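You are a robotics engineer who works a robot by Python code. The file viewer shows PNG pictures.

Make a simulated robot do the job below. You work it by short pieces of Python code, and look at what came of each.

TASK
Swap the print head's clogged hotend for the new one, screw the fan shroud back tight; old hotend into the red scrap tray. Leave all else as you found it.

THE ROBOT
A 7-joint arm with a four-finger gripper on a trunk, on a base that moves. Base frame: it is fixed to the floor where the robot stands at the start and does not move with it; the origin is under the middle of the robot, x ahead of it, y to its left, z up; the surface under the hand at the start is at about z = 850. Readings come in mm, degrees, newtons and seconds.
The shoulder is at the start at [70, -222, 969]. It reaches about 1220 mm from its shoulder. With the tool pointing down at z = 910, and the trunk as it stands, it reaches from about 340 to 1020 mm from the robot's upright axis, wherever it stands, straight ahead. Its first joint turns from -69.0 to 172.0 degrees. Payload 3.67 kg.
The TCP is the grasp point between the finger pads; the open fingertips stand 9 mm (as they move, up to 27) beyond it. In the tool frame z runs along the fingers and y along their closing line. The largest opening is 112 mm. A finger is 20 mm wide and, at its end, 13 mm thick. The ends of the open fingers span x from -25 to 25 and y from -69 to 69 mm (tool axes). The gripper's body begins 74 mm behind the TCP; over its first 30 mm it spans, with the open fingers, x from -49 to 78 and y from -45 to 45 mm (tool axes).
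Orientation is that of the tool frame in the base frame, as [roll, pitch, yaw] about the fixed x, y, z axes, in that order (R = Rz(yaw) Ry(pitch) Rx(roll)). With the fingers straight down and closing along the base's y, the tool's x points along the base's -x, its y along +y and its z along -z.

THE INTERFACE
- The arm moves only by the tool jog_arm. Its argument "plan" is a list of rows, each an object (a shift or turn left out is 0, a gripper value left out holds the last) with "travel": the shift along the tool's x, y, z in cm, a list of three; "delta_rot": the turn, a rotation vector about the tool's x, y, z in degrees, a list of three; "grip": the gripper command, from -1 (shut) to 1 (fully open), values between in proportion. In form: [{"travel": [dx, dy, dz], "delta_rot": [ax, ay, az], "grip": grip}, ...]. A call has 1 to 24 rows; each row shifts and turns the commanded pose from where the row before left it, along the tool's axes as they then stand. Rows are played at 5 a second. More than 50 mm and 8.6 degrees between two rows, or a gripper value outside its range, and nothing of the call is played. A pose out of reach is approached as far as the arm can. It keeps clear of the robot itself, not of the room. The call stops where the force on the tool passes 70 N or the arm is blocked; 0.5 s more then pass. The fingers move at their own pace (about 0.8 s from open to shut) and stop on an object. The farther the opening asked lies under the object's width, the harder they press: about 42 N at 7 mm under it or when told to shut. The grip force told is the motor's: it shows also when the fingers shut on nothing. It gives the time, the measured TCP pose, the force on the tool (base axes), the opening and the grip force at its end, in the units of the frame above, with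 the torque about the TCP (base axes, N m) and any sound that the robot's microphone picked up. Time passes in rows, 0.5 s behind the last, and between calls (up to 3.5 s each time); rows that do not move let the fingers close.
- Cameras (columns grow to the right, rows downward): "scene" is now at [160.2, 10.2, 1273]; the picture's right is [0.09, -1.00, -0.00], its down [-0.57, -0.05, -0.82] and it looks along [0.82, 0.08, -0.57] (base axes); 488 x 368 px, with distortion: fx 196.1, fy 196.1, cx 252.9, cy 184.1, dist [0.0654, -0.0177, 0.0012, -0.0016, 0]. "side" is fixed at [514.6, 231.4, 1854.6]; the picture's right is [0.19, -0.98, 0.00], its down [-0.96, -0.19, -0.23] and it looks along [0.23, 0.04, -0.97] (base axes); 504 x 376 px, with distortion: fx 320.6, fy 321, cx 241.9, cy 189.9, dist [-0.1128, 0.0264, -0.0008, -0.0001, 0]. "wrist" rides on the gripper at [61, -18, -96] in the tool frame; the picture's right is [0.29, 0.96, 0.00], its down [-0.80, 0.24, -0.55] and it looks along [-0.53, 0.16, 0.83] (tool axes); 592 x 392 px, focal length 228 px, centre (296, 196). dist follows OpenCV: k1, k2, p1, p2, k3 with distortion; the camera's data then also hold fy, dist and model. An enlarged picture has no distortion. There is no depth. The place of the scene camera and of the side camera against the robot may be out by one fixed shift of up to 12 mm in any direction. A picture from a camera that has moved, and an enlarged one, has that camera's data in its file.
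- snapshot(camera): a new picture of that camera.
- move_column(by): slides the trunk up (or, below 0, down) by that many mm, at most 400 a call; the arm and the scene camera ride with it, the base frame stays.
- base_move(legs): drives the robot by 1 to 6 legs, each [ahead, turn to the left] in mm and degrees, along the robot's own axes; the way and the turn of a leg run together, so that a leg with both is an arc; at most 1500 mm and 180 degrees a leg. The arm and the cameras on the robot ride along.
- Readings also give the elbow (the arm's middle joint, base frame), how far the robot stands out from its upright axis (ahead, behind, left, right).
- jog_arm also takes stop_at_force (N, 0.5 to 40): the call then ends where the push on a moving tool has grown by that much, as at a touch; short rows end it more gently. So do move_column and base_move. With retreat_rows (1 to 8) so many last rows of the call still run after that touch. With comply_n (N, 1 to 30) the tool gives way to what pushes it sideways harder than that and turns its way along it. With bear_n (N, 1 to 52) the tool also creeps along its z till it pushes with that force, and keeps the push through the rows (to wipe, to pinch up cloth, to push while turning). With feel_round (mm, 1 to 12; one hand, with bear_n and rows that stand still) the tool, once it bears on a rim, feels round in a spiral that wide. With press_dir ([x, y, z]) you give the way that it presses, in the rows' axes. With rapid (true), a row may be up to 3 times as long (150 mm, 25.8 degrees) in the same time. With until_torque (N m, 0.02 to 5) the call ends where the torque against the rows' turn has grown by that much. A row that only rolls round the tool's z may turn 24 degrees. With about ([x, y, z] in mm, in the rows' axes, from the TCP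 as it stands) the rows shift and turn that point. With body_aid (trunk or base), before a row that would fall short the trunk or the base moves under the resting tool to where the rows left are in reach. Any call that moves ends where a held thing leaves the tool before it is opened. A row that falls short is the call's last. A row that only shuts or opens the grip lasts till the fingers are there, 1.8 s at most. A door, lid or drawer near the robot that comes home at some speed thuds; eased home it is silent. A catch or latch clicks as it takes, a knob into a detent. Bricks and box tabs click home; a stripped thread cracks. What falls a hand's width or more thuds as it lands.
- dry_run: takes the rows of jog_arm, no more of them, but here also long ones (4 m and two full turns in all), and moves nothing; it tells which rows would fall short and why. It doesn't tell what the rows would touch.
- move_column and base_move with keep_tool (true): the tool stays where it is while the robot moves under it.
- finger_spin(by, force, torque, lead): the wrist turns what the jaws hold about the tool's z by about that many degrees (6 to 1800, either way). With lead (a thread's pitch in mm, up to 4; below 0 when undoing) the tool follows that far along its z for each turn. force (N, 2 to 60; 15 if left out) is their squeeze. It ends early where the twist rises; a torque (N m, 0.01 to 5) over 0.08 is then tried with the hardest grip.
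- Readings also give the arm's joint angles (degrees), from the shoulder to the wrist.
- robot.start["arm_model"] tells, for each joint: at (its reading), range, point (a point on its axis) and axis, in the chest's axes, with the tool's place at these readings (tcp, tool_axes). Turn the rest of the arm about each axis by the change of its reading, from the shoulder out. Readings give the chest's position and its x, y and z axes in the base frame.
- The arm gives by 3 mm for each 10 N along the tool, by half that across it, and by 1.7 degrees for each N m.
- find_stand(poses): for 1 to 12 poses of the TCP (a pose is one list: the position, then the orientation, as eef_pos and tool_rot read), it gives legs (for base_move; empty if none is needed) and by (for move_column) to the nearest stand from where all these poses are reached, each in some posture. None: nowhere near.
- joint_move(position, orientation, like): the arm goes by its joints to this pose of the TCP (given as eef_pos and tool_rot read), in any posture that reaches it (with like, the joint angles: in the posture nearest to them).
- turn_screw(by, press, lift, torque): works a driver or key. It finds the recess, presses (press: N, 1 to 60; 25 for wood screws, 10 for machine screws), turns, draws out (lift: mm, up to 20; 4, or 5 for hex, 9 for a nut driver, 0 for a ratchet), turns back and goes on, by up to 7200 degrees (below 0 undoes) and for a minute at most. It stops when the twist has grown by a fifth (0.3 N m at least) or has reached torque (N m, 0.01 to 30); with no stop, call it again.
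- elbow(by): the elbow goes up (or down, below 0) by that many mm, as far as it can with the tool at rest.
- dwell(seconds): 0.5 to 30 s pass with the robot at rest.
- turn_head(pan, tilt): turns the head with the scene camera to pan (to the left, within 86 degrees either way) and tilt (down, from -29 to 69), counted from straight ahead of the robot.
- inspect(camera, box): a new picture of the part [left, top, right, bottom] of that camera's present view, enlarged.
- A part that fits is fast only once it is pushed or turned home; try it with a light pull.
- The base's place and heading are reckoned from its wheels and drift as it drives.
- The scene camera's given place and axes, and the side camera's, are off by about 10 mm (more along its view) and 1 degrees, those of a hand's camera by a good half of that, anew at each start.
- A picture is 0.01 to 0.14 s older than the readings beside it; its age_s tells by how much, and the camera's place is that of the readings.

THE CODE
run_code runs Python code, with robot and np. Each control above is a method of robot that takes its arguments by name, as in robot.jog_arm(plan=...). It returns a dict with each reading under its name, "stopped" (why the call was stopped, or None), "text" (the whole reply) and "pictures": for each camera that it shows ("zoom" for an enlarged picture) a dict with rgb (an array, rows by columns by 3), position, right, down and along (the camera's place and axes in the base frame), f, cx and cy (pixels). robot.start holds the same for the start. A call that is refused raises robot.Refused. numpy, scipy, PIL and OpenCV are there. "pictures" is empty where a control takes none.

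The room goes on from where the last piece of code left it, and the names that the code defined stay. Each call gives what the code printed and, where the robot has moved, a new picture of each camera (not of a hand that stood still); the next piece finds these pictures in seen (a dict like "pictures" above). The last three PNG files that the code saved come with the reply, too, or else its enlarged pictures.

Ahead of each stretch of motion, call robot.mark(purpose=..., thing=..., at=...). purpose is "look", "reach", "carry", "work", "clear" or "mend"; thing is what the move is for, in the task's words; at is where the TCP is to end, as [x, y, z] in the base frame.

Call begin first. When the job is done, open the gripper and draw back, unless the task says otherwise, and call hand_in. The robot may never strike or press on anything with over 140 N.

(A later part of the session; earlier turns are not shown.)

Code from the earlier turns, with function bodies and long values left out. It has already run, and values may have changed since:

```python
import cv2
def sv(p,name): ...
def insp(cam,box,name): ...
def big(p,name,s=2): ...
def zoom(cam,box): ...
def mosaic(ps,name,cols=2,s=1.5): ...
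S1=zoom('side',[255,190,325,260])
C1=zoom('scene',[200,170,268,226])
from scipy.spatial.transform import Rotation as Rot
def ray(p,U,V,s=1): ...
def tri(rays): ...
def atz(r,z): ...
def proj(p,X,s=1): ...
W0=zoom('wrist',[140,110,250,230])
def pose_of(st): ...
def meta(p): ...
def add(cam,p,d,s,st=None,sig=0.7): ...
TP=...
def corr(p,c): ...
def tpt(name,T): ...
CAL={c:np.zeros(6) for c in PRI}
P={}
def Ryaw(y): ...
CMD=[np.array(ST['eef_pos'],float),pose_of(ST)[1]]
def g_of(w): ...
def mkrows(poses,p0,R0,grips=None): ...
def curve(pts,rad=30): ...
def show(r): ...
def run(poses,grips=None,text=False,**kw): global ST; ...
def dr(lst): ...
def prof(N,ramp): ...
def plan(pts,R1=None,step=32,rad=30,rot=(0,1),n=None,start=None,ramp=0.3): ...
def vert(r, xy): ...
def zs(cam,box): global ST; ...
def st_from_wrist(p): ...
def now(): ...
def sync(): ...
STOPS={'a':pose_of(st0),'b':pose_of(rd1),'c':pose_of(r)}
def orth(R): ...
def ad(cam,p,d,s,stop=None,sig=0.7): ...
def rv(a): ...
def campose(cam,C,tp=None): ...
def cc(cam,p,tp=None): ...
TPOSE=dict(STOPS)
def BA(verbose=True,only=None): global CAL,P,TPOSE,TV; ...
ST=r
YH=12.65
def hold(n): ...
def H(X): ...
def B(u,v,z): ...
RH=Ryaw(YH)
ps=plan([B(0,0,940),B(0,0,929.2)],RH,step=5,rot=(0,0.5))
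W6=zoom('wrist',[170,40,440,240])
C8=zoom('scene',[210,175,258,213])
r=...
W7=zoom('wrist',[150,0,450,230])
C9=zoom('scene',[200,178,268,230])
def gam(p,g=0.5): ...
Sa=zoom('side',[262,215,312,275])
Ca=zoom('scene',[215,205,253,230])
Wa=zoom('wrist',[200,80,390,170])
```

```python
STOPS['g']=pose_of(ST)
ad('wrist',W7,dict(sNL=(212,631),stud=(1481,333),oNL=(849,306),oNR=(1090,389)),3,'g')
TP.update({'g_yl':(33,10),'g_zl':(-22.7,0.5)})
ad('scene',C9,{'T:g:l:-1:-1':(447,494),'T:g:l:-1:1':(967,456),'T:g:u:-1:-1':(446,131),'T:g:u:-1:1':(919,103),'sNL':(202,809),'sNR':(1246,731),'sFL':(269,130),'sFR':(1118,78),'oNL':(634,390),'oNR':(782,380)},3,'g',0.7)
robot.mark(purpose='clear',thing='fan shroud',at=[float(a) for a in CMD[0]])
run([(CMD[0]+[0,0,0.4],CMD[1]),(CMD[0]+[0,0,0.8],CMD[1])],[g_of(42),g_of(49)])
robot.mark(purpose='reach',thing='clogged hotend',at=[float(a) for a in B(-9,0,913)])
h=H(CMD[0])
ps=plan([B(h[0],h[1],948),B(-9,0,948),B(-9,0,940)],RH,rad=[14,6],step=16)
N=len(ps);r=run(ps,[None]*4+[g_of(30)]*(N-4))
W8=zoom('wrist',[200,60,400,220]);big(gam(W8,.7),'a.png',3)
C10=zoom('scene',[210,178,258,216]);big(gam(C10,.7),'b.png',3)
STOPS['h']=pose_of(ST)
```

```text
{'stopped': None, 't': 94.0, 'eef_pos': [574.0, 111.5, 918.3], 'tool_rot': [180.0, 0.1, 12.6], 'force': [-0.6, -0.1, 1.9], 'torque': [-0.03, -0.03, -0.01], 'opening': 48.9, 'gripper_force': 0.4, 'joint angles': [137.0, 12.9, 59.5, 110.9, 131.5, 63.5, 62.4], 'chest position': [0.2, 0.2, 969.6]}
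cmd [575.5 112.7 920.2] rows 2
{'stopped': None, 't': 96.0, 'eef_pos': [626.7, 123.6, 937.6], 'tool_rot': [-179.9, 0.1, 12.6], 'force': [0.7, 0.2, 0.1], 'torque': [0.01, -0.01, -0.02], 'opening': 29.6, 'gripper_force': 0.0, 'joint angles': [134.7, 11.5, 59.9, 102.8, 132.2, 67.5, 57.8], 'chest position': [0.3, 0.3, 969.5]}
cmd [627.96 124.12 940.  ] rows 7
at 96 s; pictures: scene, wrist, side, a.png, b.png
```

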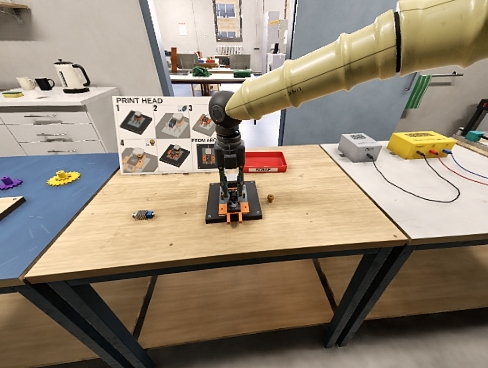

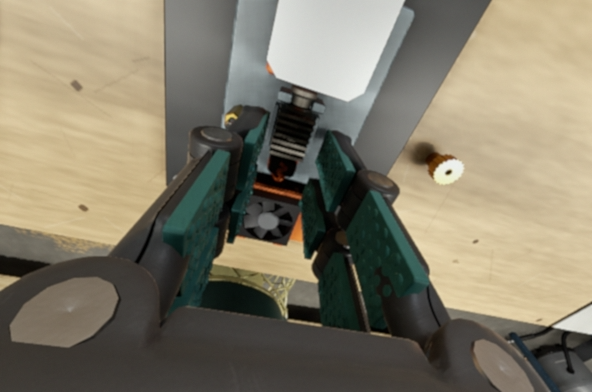

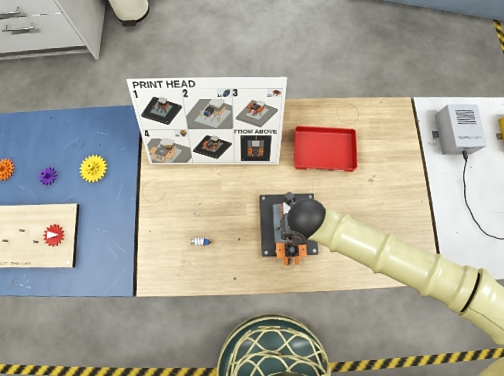

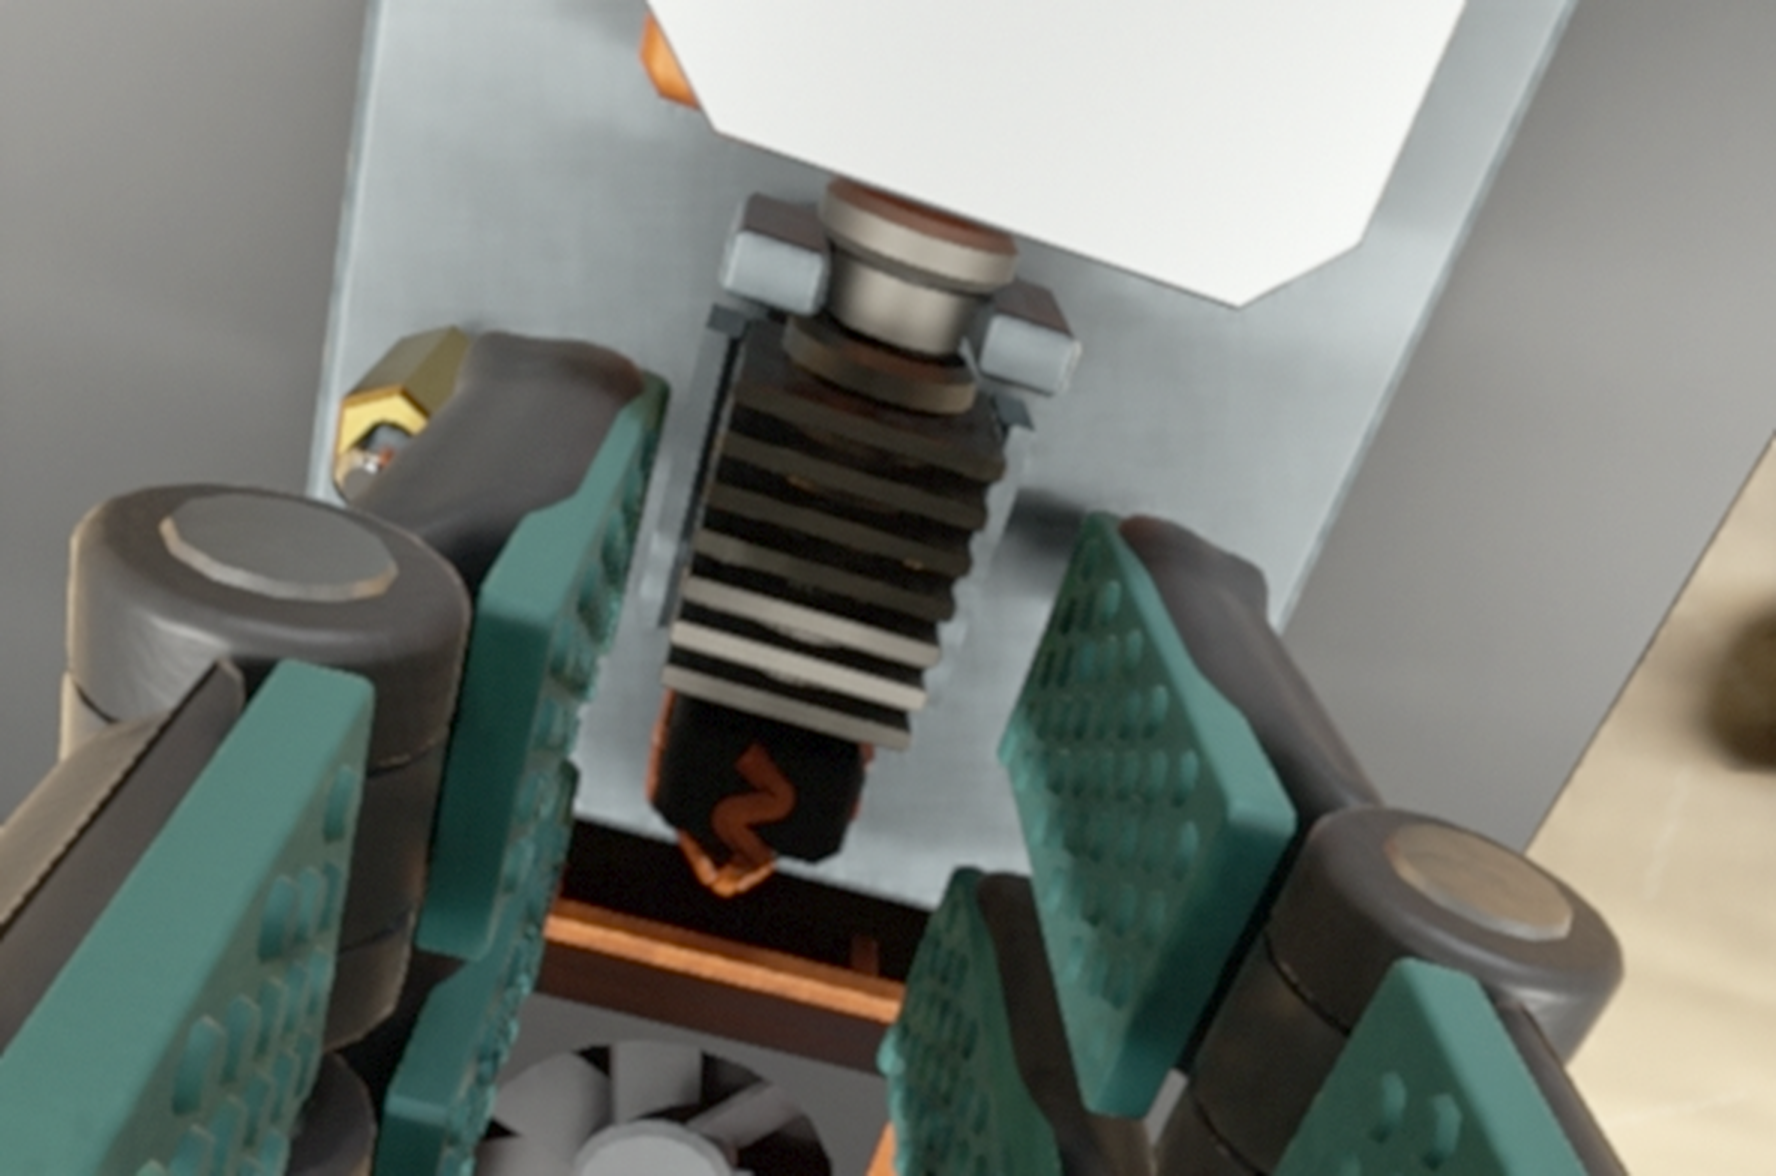

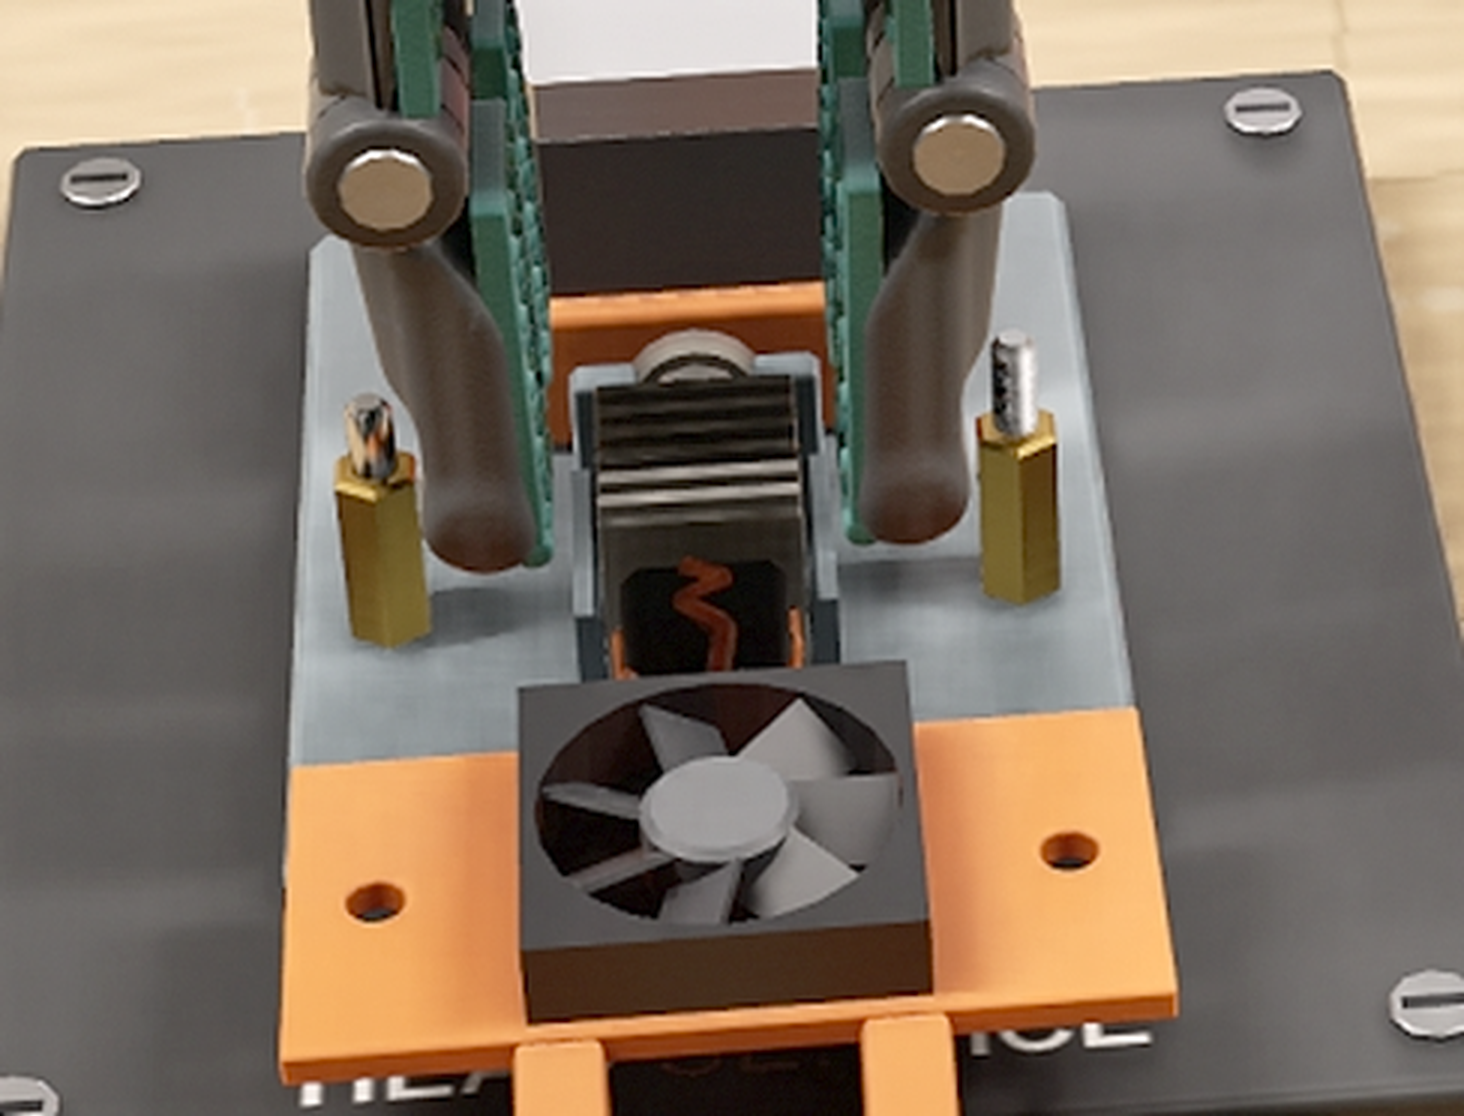

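```python
ad('wrist',W8,dict(m1=(718,129),m2=(1239,305),m3=(1360,243),oNL=(661,683),oNR=(907,751),oFL=(737,380),oFR=(1006,458),postL=(774,272),postR=(1028,352)),3,'h',1)
TP.update({'h_y':(15,0.7),'h_z':(26.2,0.5),'h_yl':(28,10),'h_zl':(-22.4,0.5)})
ad('wrist',W8,{'T:h:o:1:-1':(670,385),'T:h:i:-1:-1':(580,768),'T:h:o:1:1':(1091,512),'T:h:i:1:1':(997,758),'T:h:i:-1:1':(955,868),'T:h:o:-1:1':(879,1062)},3,'h',1.5)
ad('scene',C10,{'T:h:l:-1:-1':(385,190),'T:h:l:-1:1':(958,153),'sFL':(100,180),'sFR':(1263,109),'stud':(1013,337),'pin':(366,401),'oNL':(599,527),'oNR':(801,514),'oFL':(596,388),'oFR':(791,375),'postL':(606,378),'postR':(782,365)},3,'h',0.8)
W8b=zoom('wrist',[380,120,520,215]);big(W8b,'a.png',2)
BA(only=['nut'])
for k in('oNL','oNR','oFL','oFR','postL','postR','stud','pin','m1','m2'): print(k,H(P[k]))
for k in 'fgh': print(k,H(TPOSE[k][0]),Rot.from_matrix(TPOSE[k][1]).as_euler('xyz',degrees=True))
w=cc('wrist',W8,TPOSE['h']);c=cc('scene',C10)
zp=(P['postL'][2]+P['postR'][2])/2
for a in[(738,229),(830,253),(820,316),(719,287),(992,314),(1082,340),(1058,396),(976,369)]: print(H(atz(ray(w,*a,3),zp)))
print('rail',H(tri([ray(w,1019,424,3),ray(c,821,436,3)])[0]),H(tri([ray(w,722,330,3),ray(c,580,452,3)])[0]))
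zc=P['oNL'][2]-11
print('collar',[H(atz(ray(w,*a,3),zc+8)) for a in[(918,232),(910,265),(884,374),(877,397)]])
```

```text
rms 0.4619459684755641
wrist [-0.09  0.51  0.01  3.42  3.02  6.49]
scene [ -0.1   -0.65  -0.54   0.73   0.36 -21.31]
side [-0.14 -0.73  0.35 -3.75  6.5   6.76]
stop a [ 0.03 -0.06 -0.01  0.66  0.18  0.29]
stop b [-0.05  0.03  0.03 -0.81  0.69  0.3 ]
stop c [-0.05 -0.02  0.04  0.38  0.31  0.13]
stop d [-0.01 -0.   -0.06  0.28 -0.17  0.35]
stop e [-0.01  0.05 -0.02  0.03 -0.04 -1.22]
stop f [-0.02 -0.04  0.01 -0.41 -0.7   0.02]
stop g [-0.01  0.06  0.03 -0.04 -0.63 -0.15]
stop h [ 0.   -0.05  0.01 -0.01  0.31  0.05]
{'xo': 25.0, 'xi': 5.1, 'xu': 26.6, 'yu': 28.1, 'zu': -78.1, 'xl': 26.4, 'a_y': 56.8, 'a_z': 8.6, 'a_yl': 69.5, 'a_zl': -40.2, 'b_y': 19.3, 'b_z': 26.3, 'b_yl': 32.0, 'b_zl': -23.1, 'c_y': 16.7, 'c_z': 26.2, 'c_yl': 29.6, 'c_zl': -22.7, 'd_y': 14.3, 'd_z': 26.0, 'd_yl': 27.4, 'd_zl': -21.9, 'e_y': 25.1, 'e_z': 25.3, 'e_yl': 38.0, 'e_zl': -23.4, 'f_yl': 33.0, 'f_zl': -22.4, 'g_yl': 32.9, 'g_zl': -22.9, 'h_y': 15.3, 'h_z': 26.1, 'h_yl': 28.1, 'h_zl': -22.3}
nut [644.42  92.01 926.13]
oNL [-12.95  11.01 897.43]
oNR [-12.84 -10.74 897.33]
oFL [ 12.69  11.05 897.31]
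oFR [ 13.04 -10.6  897.05]
postL [ 20.11  10.24 893.09]
postR [ 20.26  -9.94 893.22]
stud [ -0.02 -34.97 910.  ]
pin [  0.34  35.24 906.63]
m1 [ 32.31  15.73 925.54]
m2 [ 32.31 -15.73 925.51]
f [  1.08  -0.44 929.62] [179.98   0.16  12.51]
g [-62.86  -0.26 919.25] [-180.      0.16   12.63]
h [-10.28   0.07 937.65] [-179.91    0.05   12.61]
[ 22.22  13.7  893.16]
[ 22.63   6.65 893.16]
[ 18.1    6.11 893.16]
[ 17.87  14.05 893.16]
[ 22.08  -6.49 893.16]
[ 22.32 -13.8  893.16]
[ 17.83 -13.52 893.16]
[ 17.89  -6.65 893.16]
rail [ 13.69 -12.95 887.58] [ 13.69  13.29 887.76]
collar [array([ 26.13,   0.86, 894.43]), array([ 23.79,   0.73, 894.43]), array([ 15.72,   0.23, 894.43]), array([ 13.91,   0.24, 894.43])]
at 96 s; pictures: a.png
```

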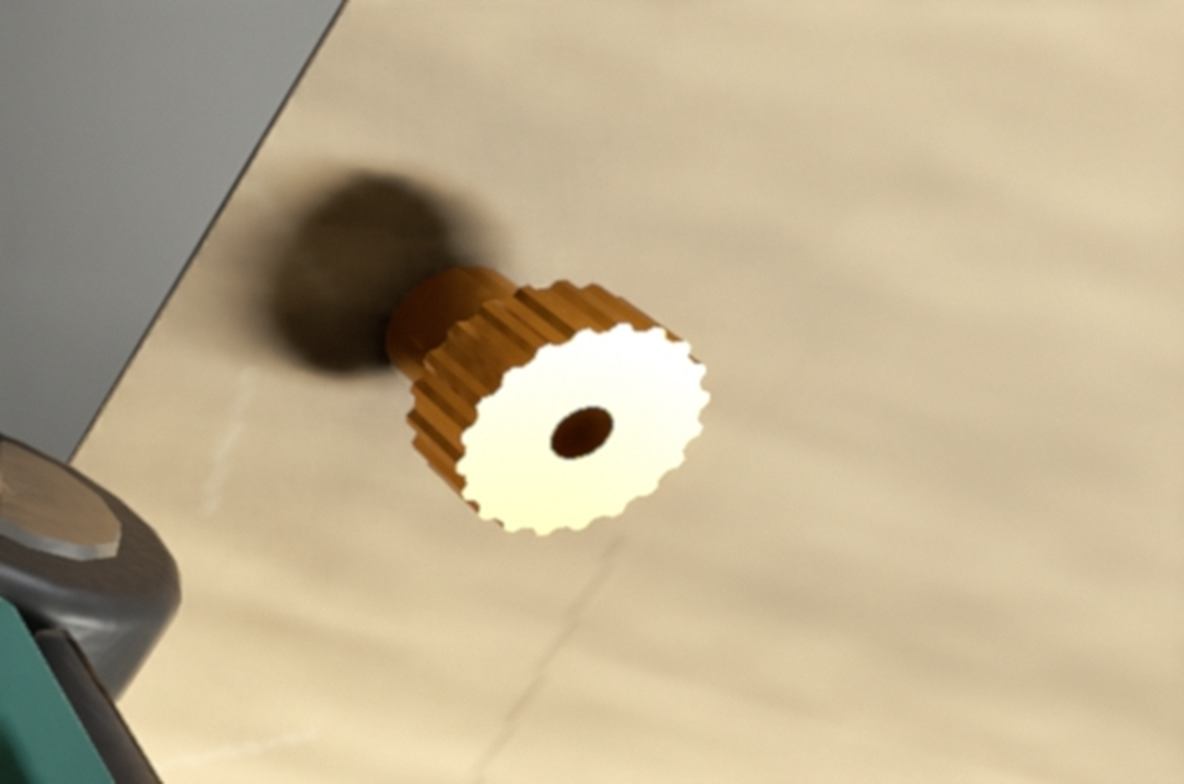

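```python
ad('wrist',W8b,dict(nutT=(582,433)),2,'h')
O=(P['nut']+P['pin'])/2;O[2]=0
CMD[:]=[TPOSE['h'][0].copy(),TPOSE['h'][1].copy()]
r=run(plan([B(-9.3,0,926),B(-9.3,0,915.5)],RH,step=5,rot=(0,0.5)),stop_at_force=5)
if not r['stopped']:
    r=run(hold(3),[g_of(25),g_of(20),g_of(15)])
W9=zoom('wrist',[200,60,400,220]);big(gam(W9,.6),'a.png',3)
C11=zoom('scene',[210,178,258,216]);big(gam(C11,.7),'b.png',3)
STOPS['i']=pose_of(ST)
```

```text
{'stopped': None, 't': 97.6, 'eef_pos': [626.4, 122.9, 915.3], 'tool_rot': [-179.9, 0.1, 12.6], 'force': [0.6, 0.4, -0.5], 'torque': [0.01, 0.02, -0.01], 'opening': 29.6, 'gripper_force': 0.1, 'joint angles': [133.7, 11.2, 59.0, 103.7, 131.0, 65.7, 58.5], 'chest position': [0.3, 0.2, 969.6]}
cmd [627.81 124.24 915.5 ] rows 6
{'stopped': None, 't': 99.0, 'eef_pos': [627.0, 123.3, 915.5], 'tool_rot': [-179.9, -0.5, 12.7], 'force': [-0.2, 0.8, 0.3], 'torque': [0.02, -0.01, -0.01], 'opening': 21.9, 'gripper_force': 38.4, 'joint angles': [133.8, 11.1, 58.9, 103.8, 130.7, 65.3, 58.7], 'chest position': [0.3, 0.2, 969.6]}
cmd [627.81 124.24 915.5 ] rows 3
at 99 s; pictures: scene, wrist, side, a.png, b.png
```

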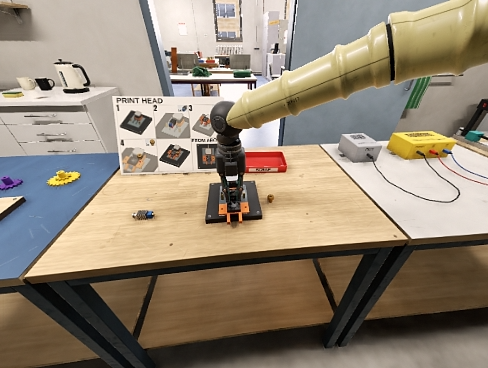

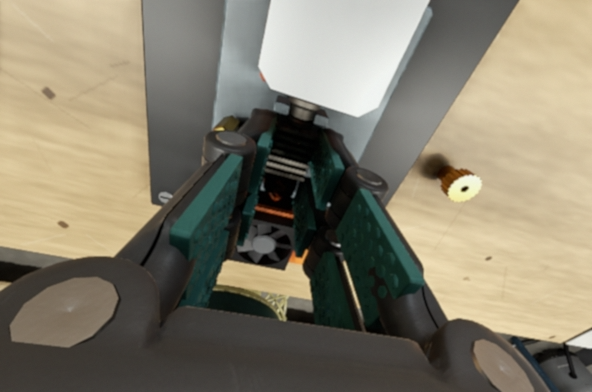

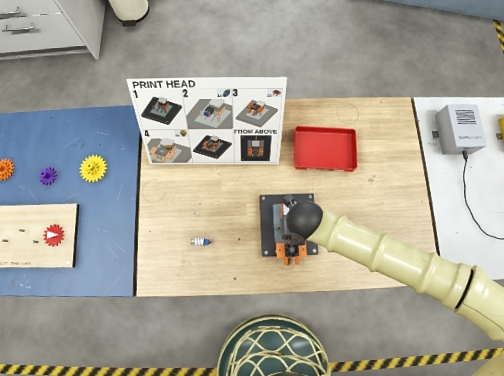

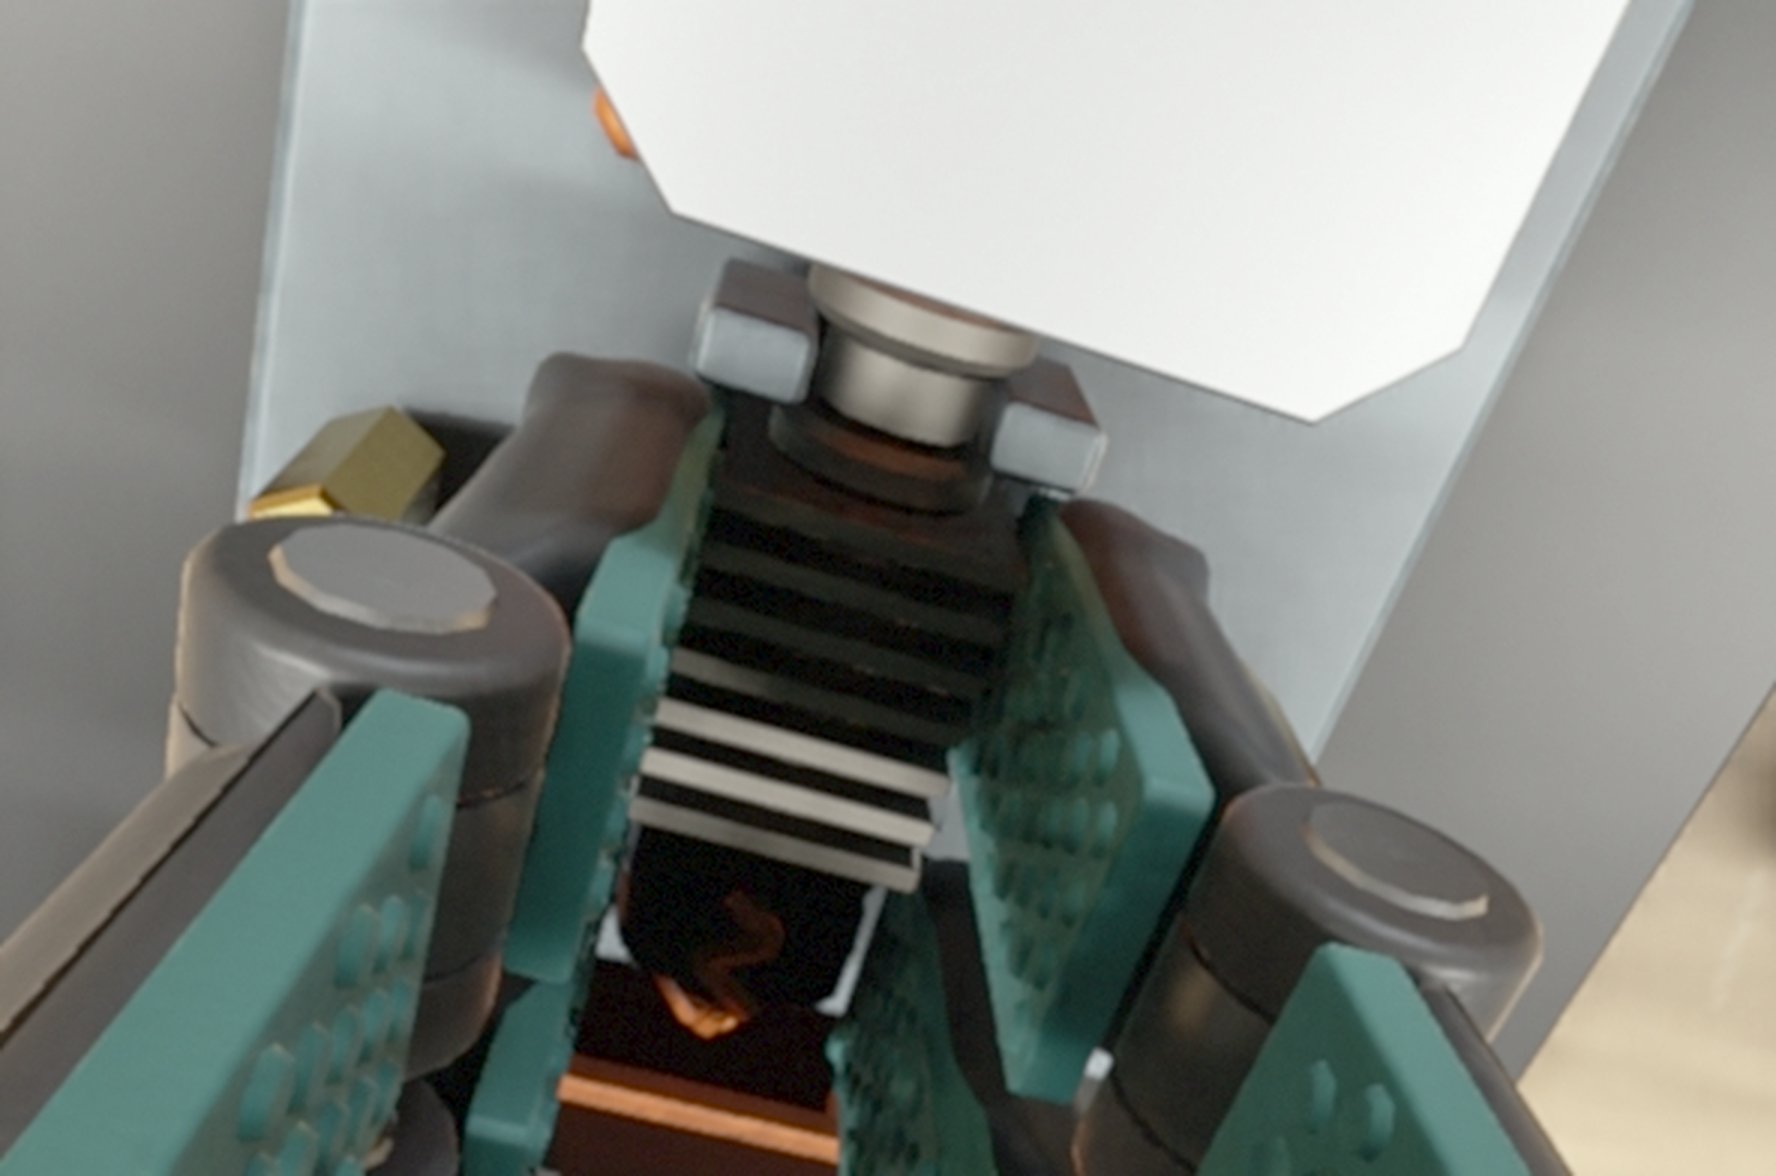

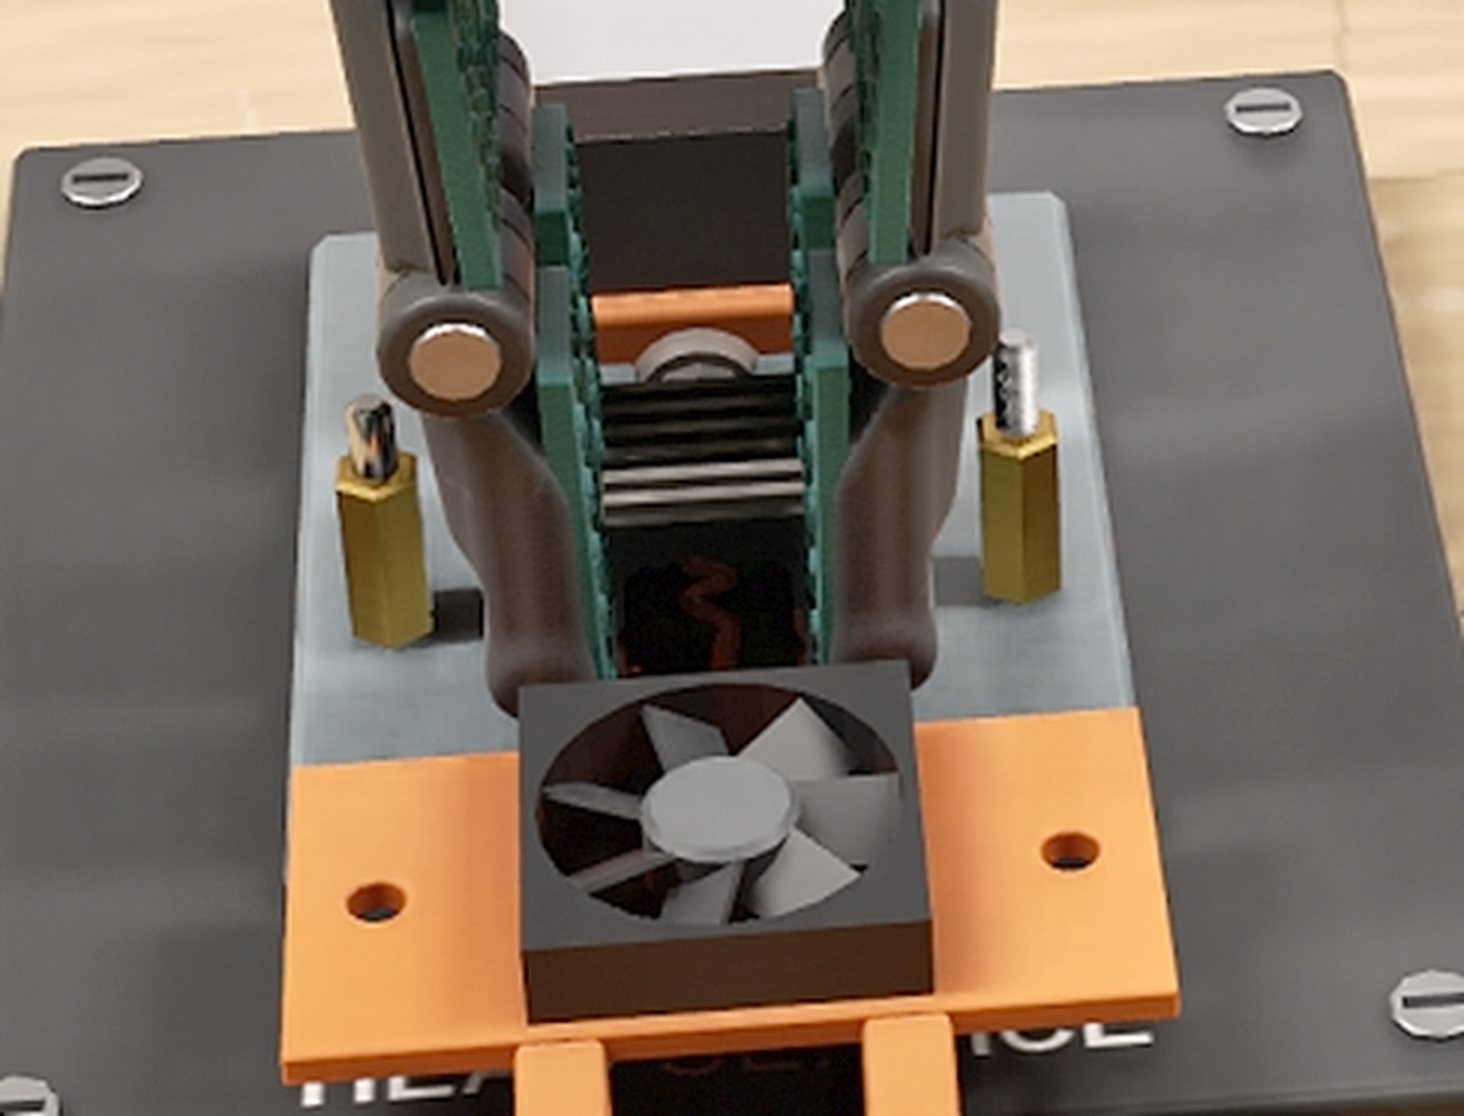

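```python
ad('wrist',W9,dict(m1=(672,211),m2=(1313,421),m3=(1461,348),m6=(583,46),postL=(756,355),postR=(1049,448)),3,'i',1)
TP.update({'i_yl':(24,10),'i_zl':(-22.4,0.5)})
ad('scene',C11,{'T:i:l:-1:-1':(455,362),'T:i:l:-1:1':(925,331)},3,'i',0.8)
TR=np.array([900,50.])
robot.mark(purpose='carry',thing='clogged hotend',at=[900,50,893])
r=run(plan([B(-9.3,0,938)],RH,step=5),stop_at_force=15,text=True)
W10=zoom('wrist',[200,60,400,220]);big(gam(W10,.6),'a.png',3)
C12=zoom('scene',[210,172,258,210]);big(gam(C12,.7),'b.png',3)
STOPS['j']=pose_of(ST)
```

```text
t: 100.7
eef_pos: [629.0, 122.9, 939.4]
tool_rot: [-180.0, -0.5, 12.6]
force: [-0.4, -0.1, -0.9]
torque: [-0.01, -0.02, -0.05]
opening: 21.9
gripper_force: 39.1
joint angles: [134.8, 11.6, 60.0, 102.8, 131.9, 67.4, 58.0]
elbow: [449.9, -293.6, 1321.6]
joints allow a turn about the tool's z of: [140.0, -240.0]
trunk travel left (down, up): [-417.0, 423.0]
robot x, y, heading: [0.7, -0.1, 0.0]
stands out: [708.0, 280.0, 300.0, 376.0]
chest position: [0.2, 0.1, 969.6]
chest axes: [[1.0, 0.0, -0.0001], [0.0, 1.0, 0.0003], [0.0001, -0.0003, 1.0]]
head pan, tilt: [5.4, 34.8]
cmd [627.81 124.24 938.  ] rows 7
at 101 s; pictures: scene, wrist, side, a.png, b.png
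```

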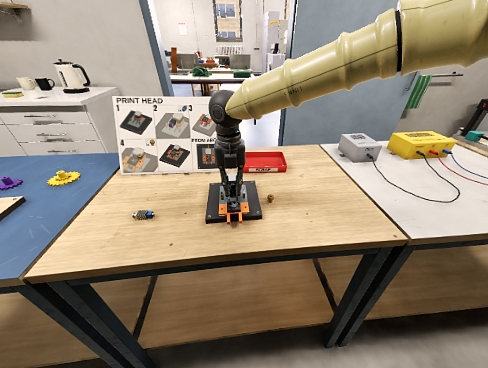

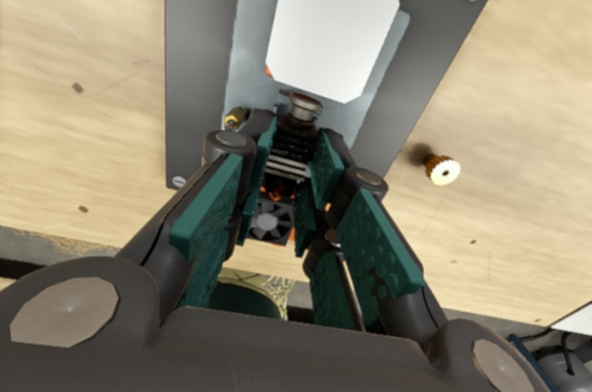

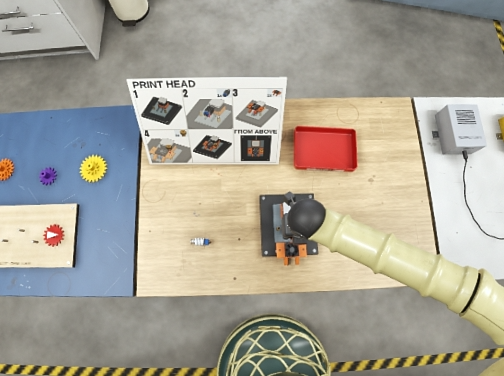

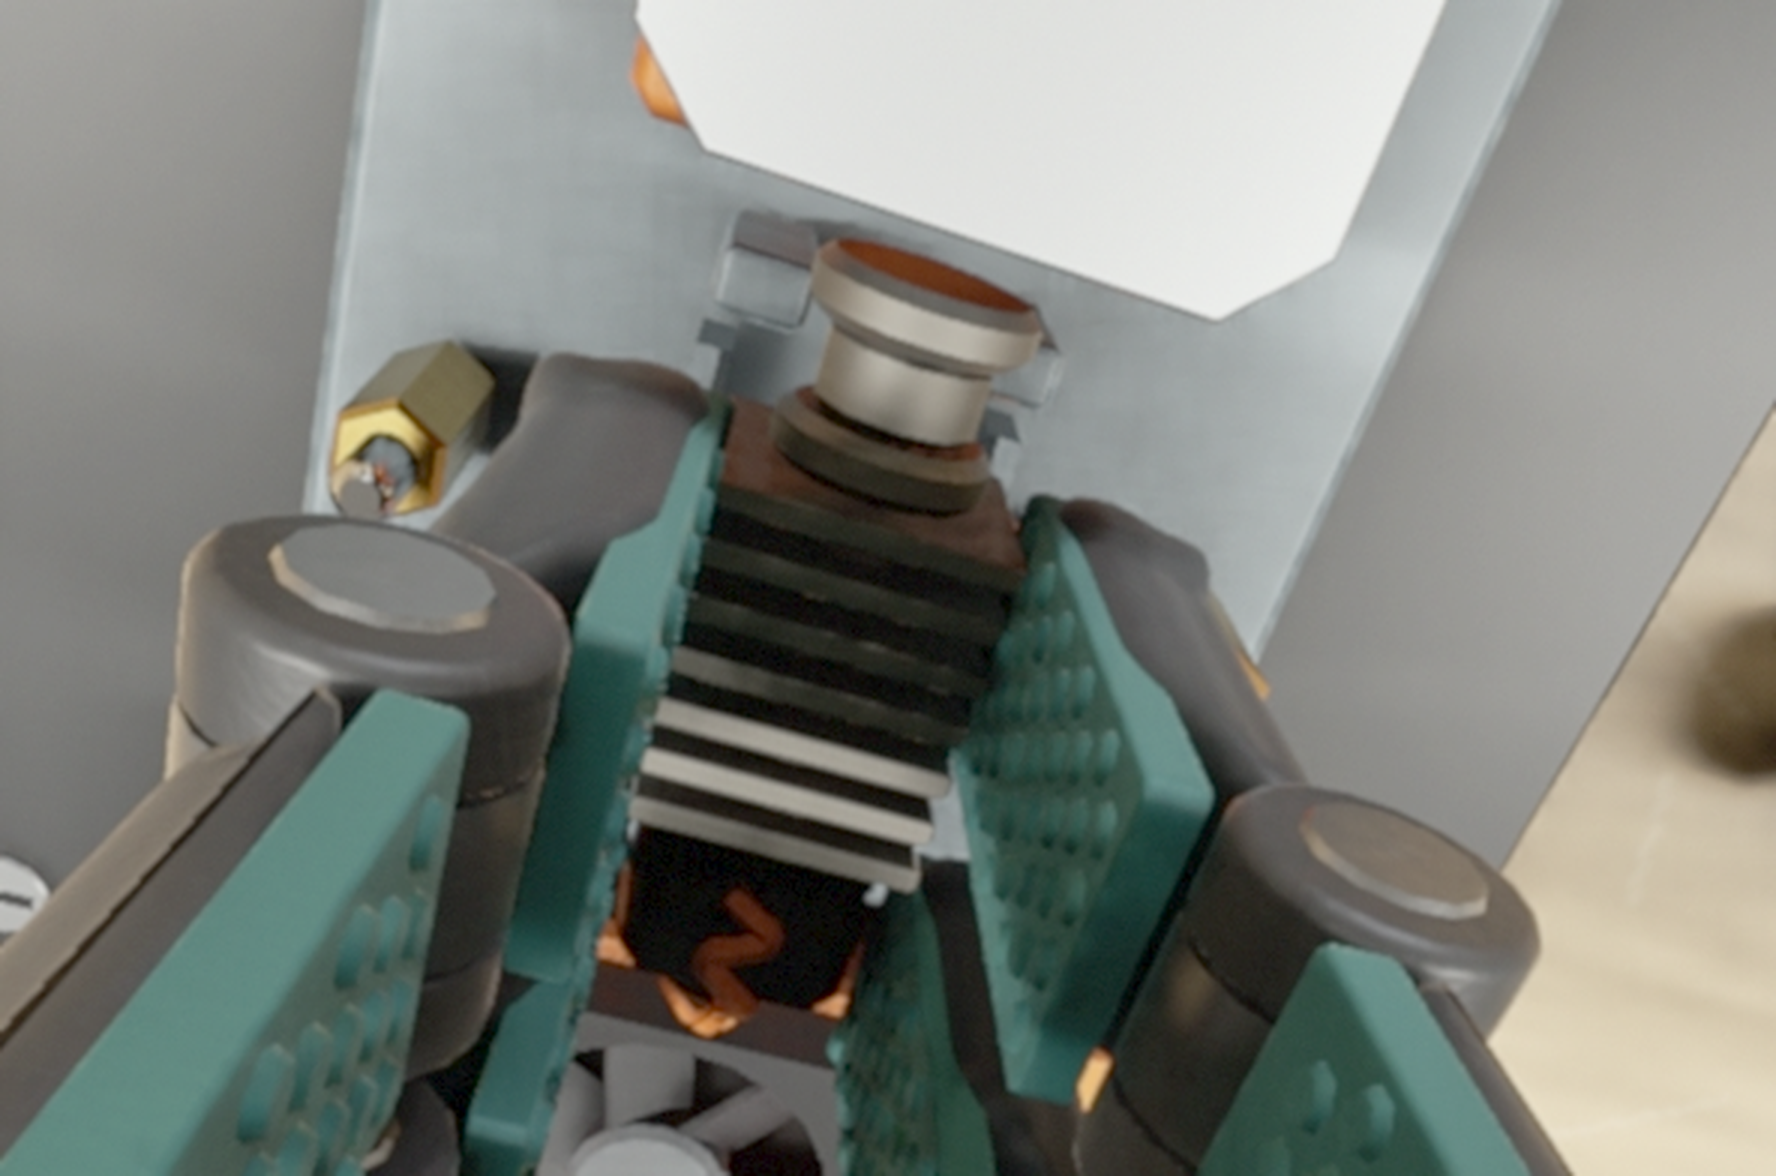

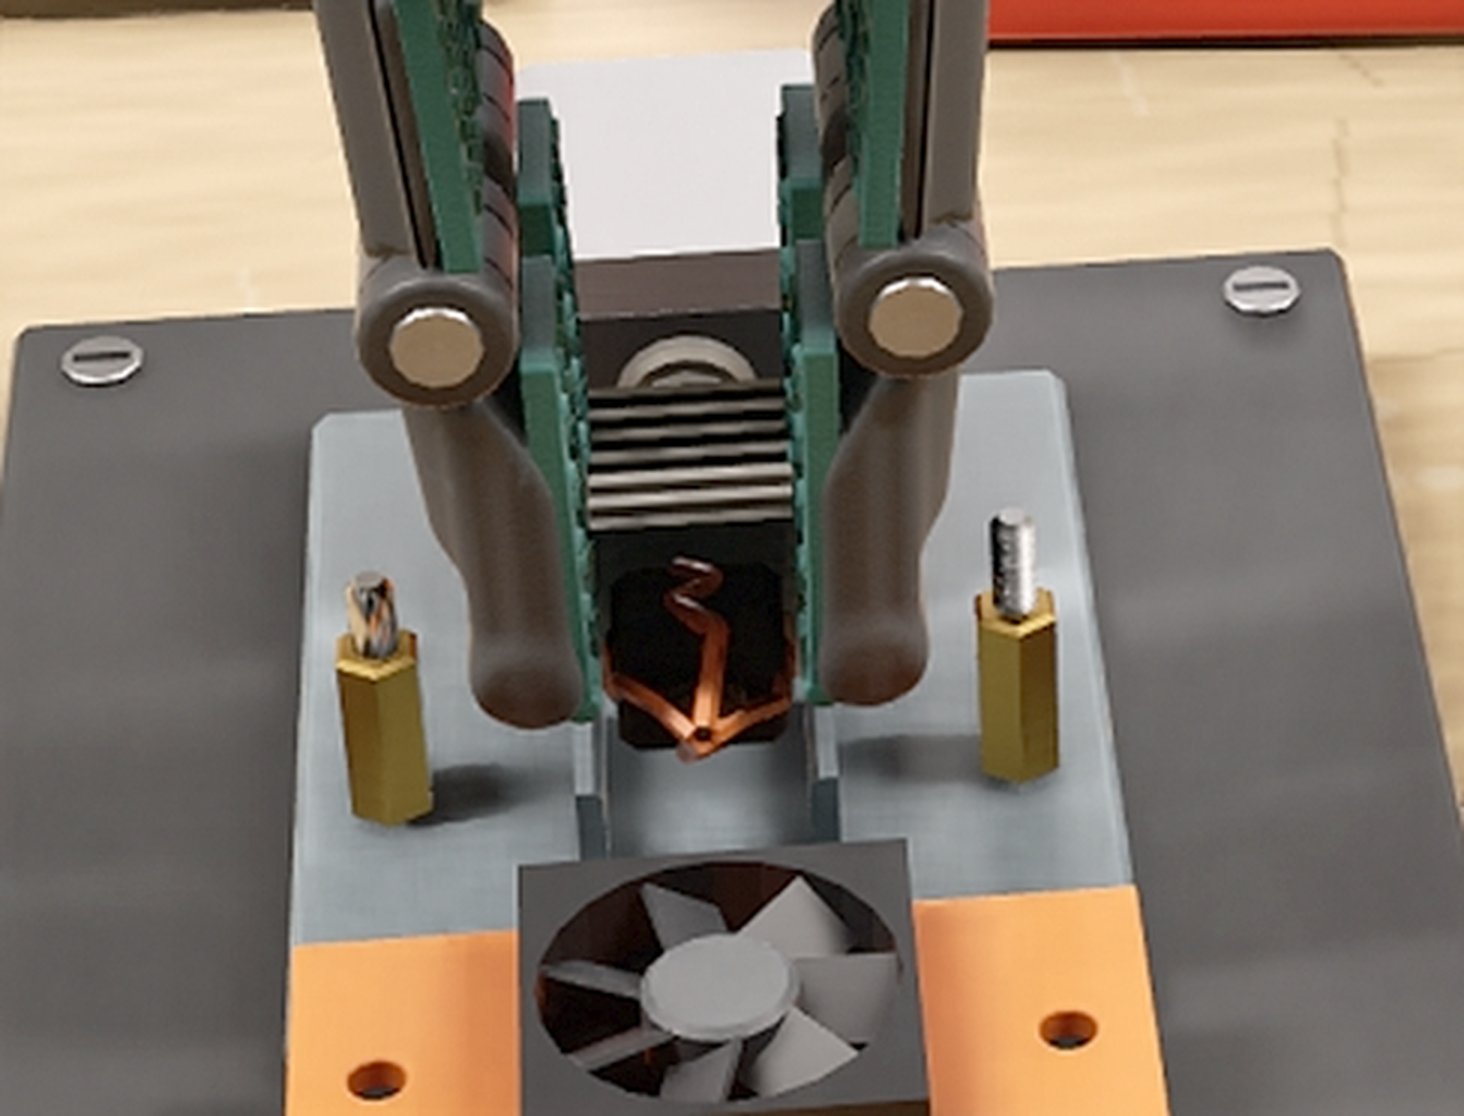

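```python
def rawray(cam,u,v):
    p=robot.start['pictures'][cam]
    K=np.array([[p['f'],0,p['cx']],[0,p.get('fy',p['f']),p['cy']],[0,0,1]])
    x,y=cv2.undistortPoints(np.array([[[u,v]]],float),K,np.array(p['dist'],float))[0,0]
    o,R=campose(cam,CAL);d=R@[x,y,1];return o,d/np.linalg.norm(d)
for n,a,b in[('TR',(287,78),(225,97)),('BR',(279,163),(227,172)),('TL',(127,79),(113,97)),('BL',(150,165),(121,173))]: print(n,tri([rawray('side',*a),rawray('scene',*b)]))
ad('wrist',W10,dict(m1=(706,149),m2=(1216,321),m3=(1335,260),m6=(635,15),pin=(358,497)),3,'j',1)
TP.update({'j_yl':(24,10),'j_zl':(-22.4,0.5)})
ad('scene',C12,{'T:j:l:-1:-1':(436,349),'T:j:l:-1:1':(915,318)},3,'j',0.8)
TR=np.array([895,45.])
ps=plan([B(-9.3,0,1000),[*TR,985],[*TR,903]],Ryaw(15),rad=[32,60],step=40)
print(len(ps),robot.dry_run(plan=mkrows(ps,*CMD))['text'])
r=run(ps)
r=run([(np.array([*TR,903-1.5*(i+1)]),Ryaw(15)) for i in range(11)],stop_at_force=3)
big(zoom('scene',[235,135,295,180]),'a.png',2)
```

```text
TR (array([ 989.57,  215.34, 1113.8 ]), [1.6087706603618859, 1.6087706603618313])
BR (array([844.8 , 192.05, 848.55]), [3.076677143821841, 3.0766771438215916])
TL (array([ 914.97,  632.69, 1112.34]), [0.8861674445688938, 0.8861674445687483])
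BL (array([758.22, 597.7 , 866.97]), [1.0302544395771474, 1.030254439577101])
14 every row is in reach
{'stopped': None, 't': 104.0, 'eef_pos': [896.2, 46.6, 902.9], 'tool_rot': [-179.9, 0.0, 15.2], 'force': [-0.5, -0.2, 0.9], 'torque': [-0.01, 0.01, 0.04], 'opening': 21.9, 'gripper_force': 39.1, 'joint angles': [118.4, 8.3, 56.1, 65.3, 128.4, 78.5, 29.2], 'chest position': [1.6, 0.9, 968.8]}
cmd [895.  45. 903.] rows 14
{'stopped': "stopped in row 10: the force on the tool changed by as much as was asked; the commanded pose now lies on the row's line, as far along as the tool got", 't': 106.4, 'eef_pos': [896.1, 44.8, 893.3], 'tool_rot': [-179.9, 0.0, 15.2], 'force': [-0.4, -0.9, 1.3], 'torque': [0.0, -0.05, 0.0], 'opening': 21.9, 'gripper_force': 38.9, 'joint angles': [118.0, 8.5, 55.9, 66.0, 128.0, 77.7, 29.5], 'chest position': [1.6, 0.9, 968.8]}
cmd [896.1  44.8 893.3] rows 11
at 106 s; pictures: scene, wrist, side, a.png
```

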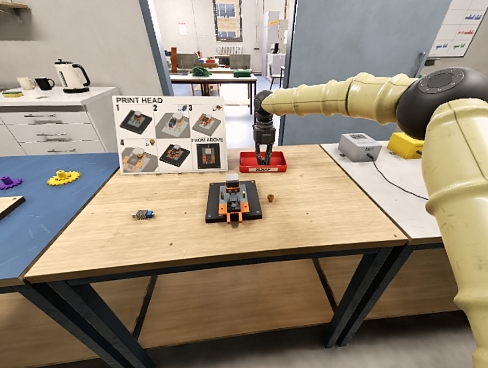

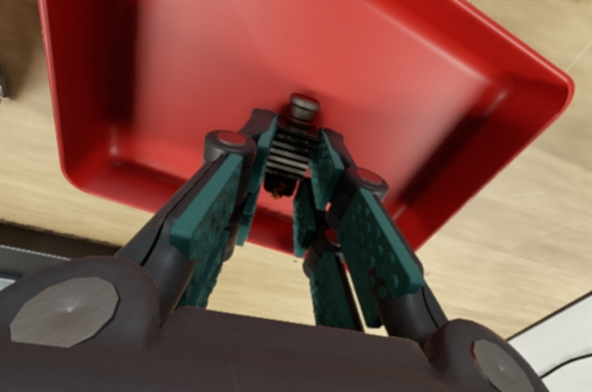

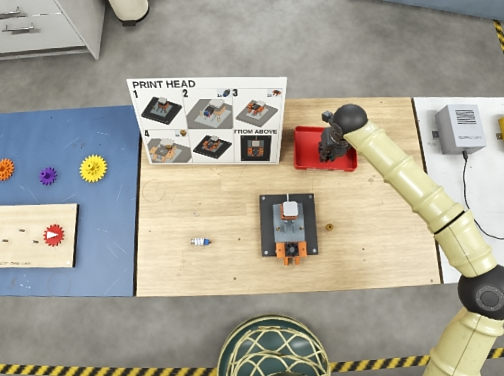

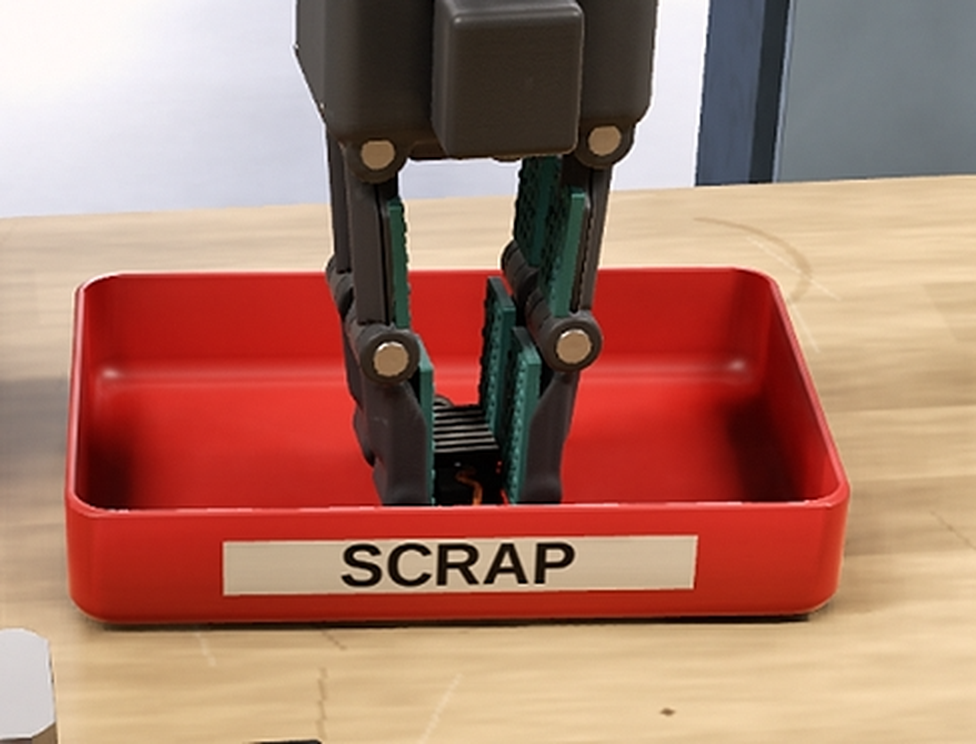

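```python
BA(verbose=False)
hc=sum(P[k] for k in('h1','h2','h3','h4'))/4;d=(P['h1']+P['h4'])/2-P['tip'];yn=np.degrees(np.arctan2(d[1],d[0]));dn=np.array([np.cos(np.radians(yn)),np.sin(np.radians(yn)),0])
G=hc-9.3*dn;print(hc,yn,G)
robot.mark(purpose='clear',thing='clogged hotend',at=[float(a) for a in CMD[0]])
run(hold(2),[g_of(26),g_of(38)])
robot.mark(purpose='reach',thing='new hotend',at=[float(G[0]),float(G[1]),890])
ps=plan([[896,45,985],[720,175,1000],[*G[:2],975],[*G[:2],915]],Ryaw(yn),rad=[55,90,45],step=46,rot=(0.08,0.88),ramp=0.25)
t=robot.dry_run(plan=mkrows(ps,*CMD))['text'];print(len(ps),t)
if t.startswith('every'):
    r=run(ps)
    W11=zoom('wrist',[200,60,400,220]);big(gam(W11,.8),'a.png',3)
    C13=zoom('scene',[112,183,168,228]);big(gam(C13,.8),'b.png',3)
    STOPS['k']=pose_of(ST)
```

```text
[548.88 386.7  871.92] 99.15442367075052 [550.36 377.52 871.92]
{'stopped': None, 't': 107.3, 'eef_pos': [897.0, 46.0, 894.1], 'tool_rot': [-179.9, 0.0, 15.2], 'force': [-0.1, -0.4, -1.0], 'torque': [0.0, 0.03, 0.04], 'opening': 37.8, 'gripper_force': 0.0, 'joint angles': [118.0, 8.4, 55.9, 65.8, 128.1, 77.8, 29.4], 'chest position': [1.6, 0.8, 968.8]}
cmd [896.1  44.8 893.3] rows 2
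17 every row is in reach
{'stopped': None, 't': 111.2, 'eef_pos': [549.7, 377.2, 913.1], 'tool_rot': [179.7, 0.2, 99.0], 'force': [-0.6, 0.5, 0.5], 'torque': [0.02, 0.0, -0.03], 'opening': 37.8, 'gripper_force': 0.0, 'joint angles': [122.0, -10.5, 77.5, 85.4, 123.3, 76.6, -10.7], 'chest position': [0.5, -0.7, 968.0]}
cmd [550.36 377.52 915.  ] rows 17
at 111 s; pictures: scene, wrist, side, a.png, b.png
```

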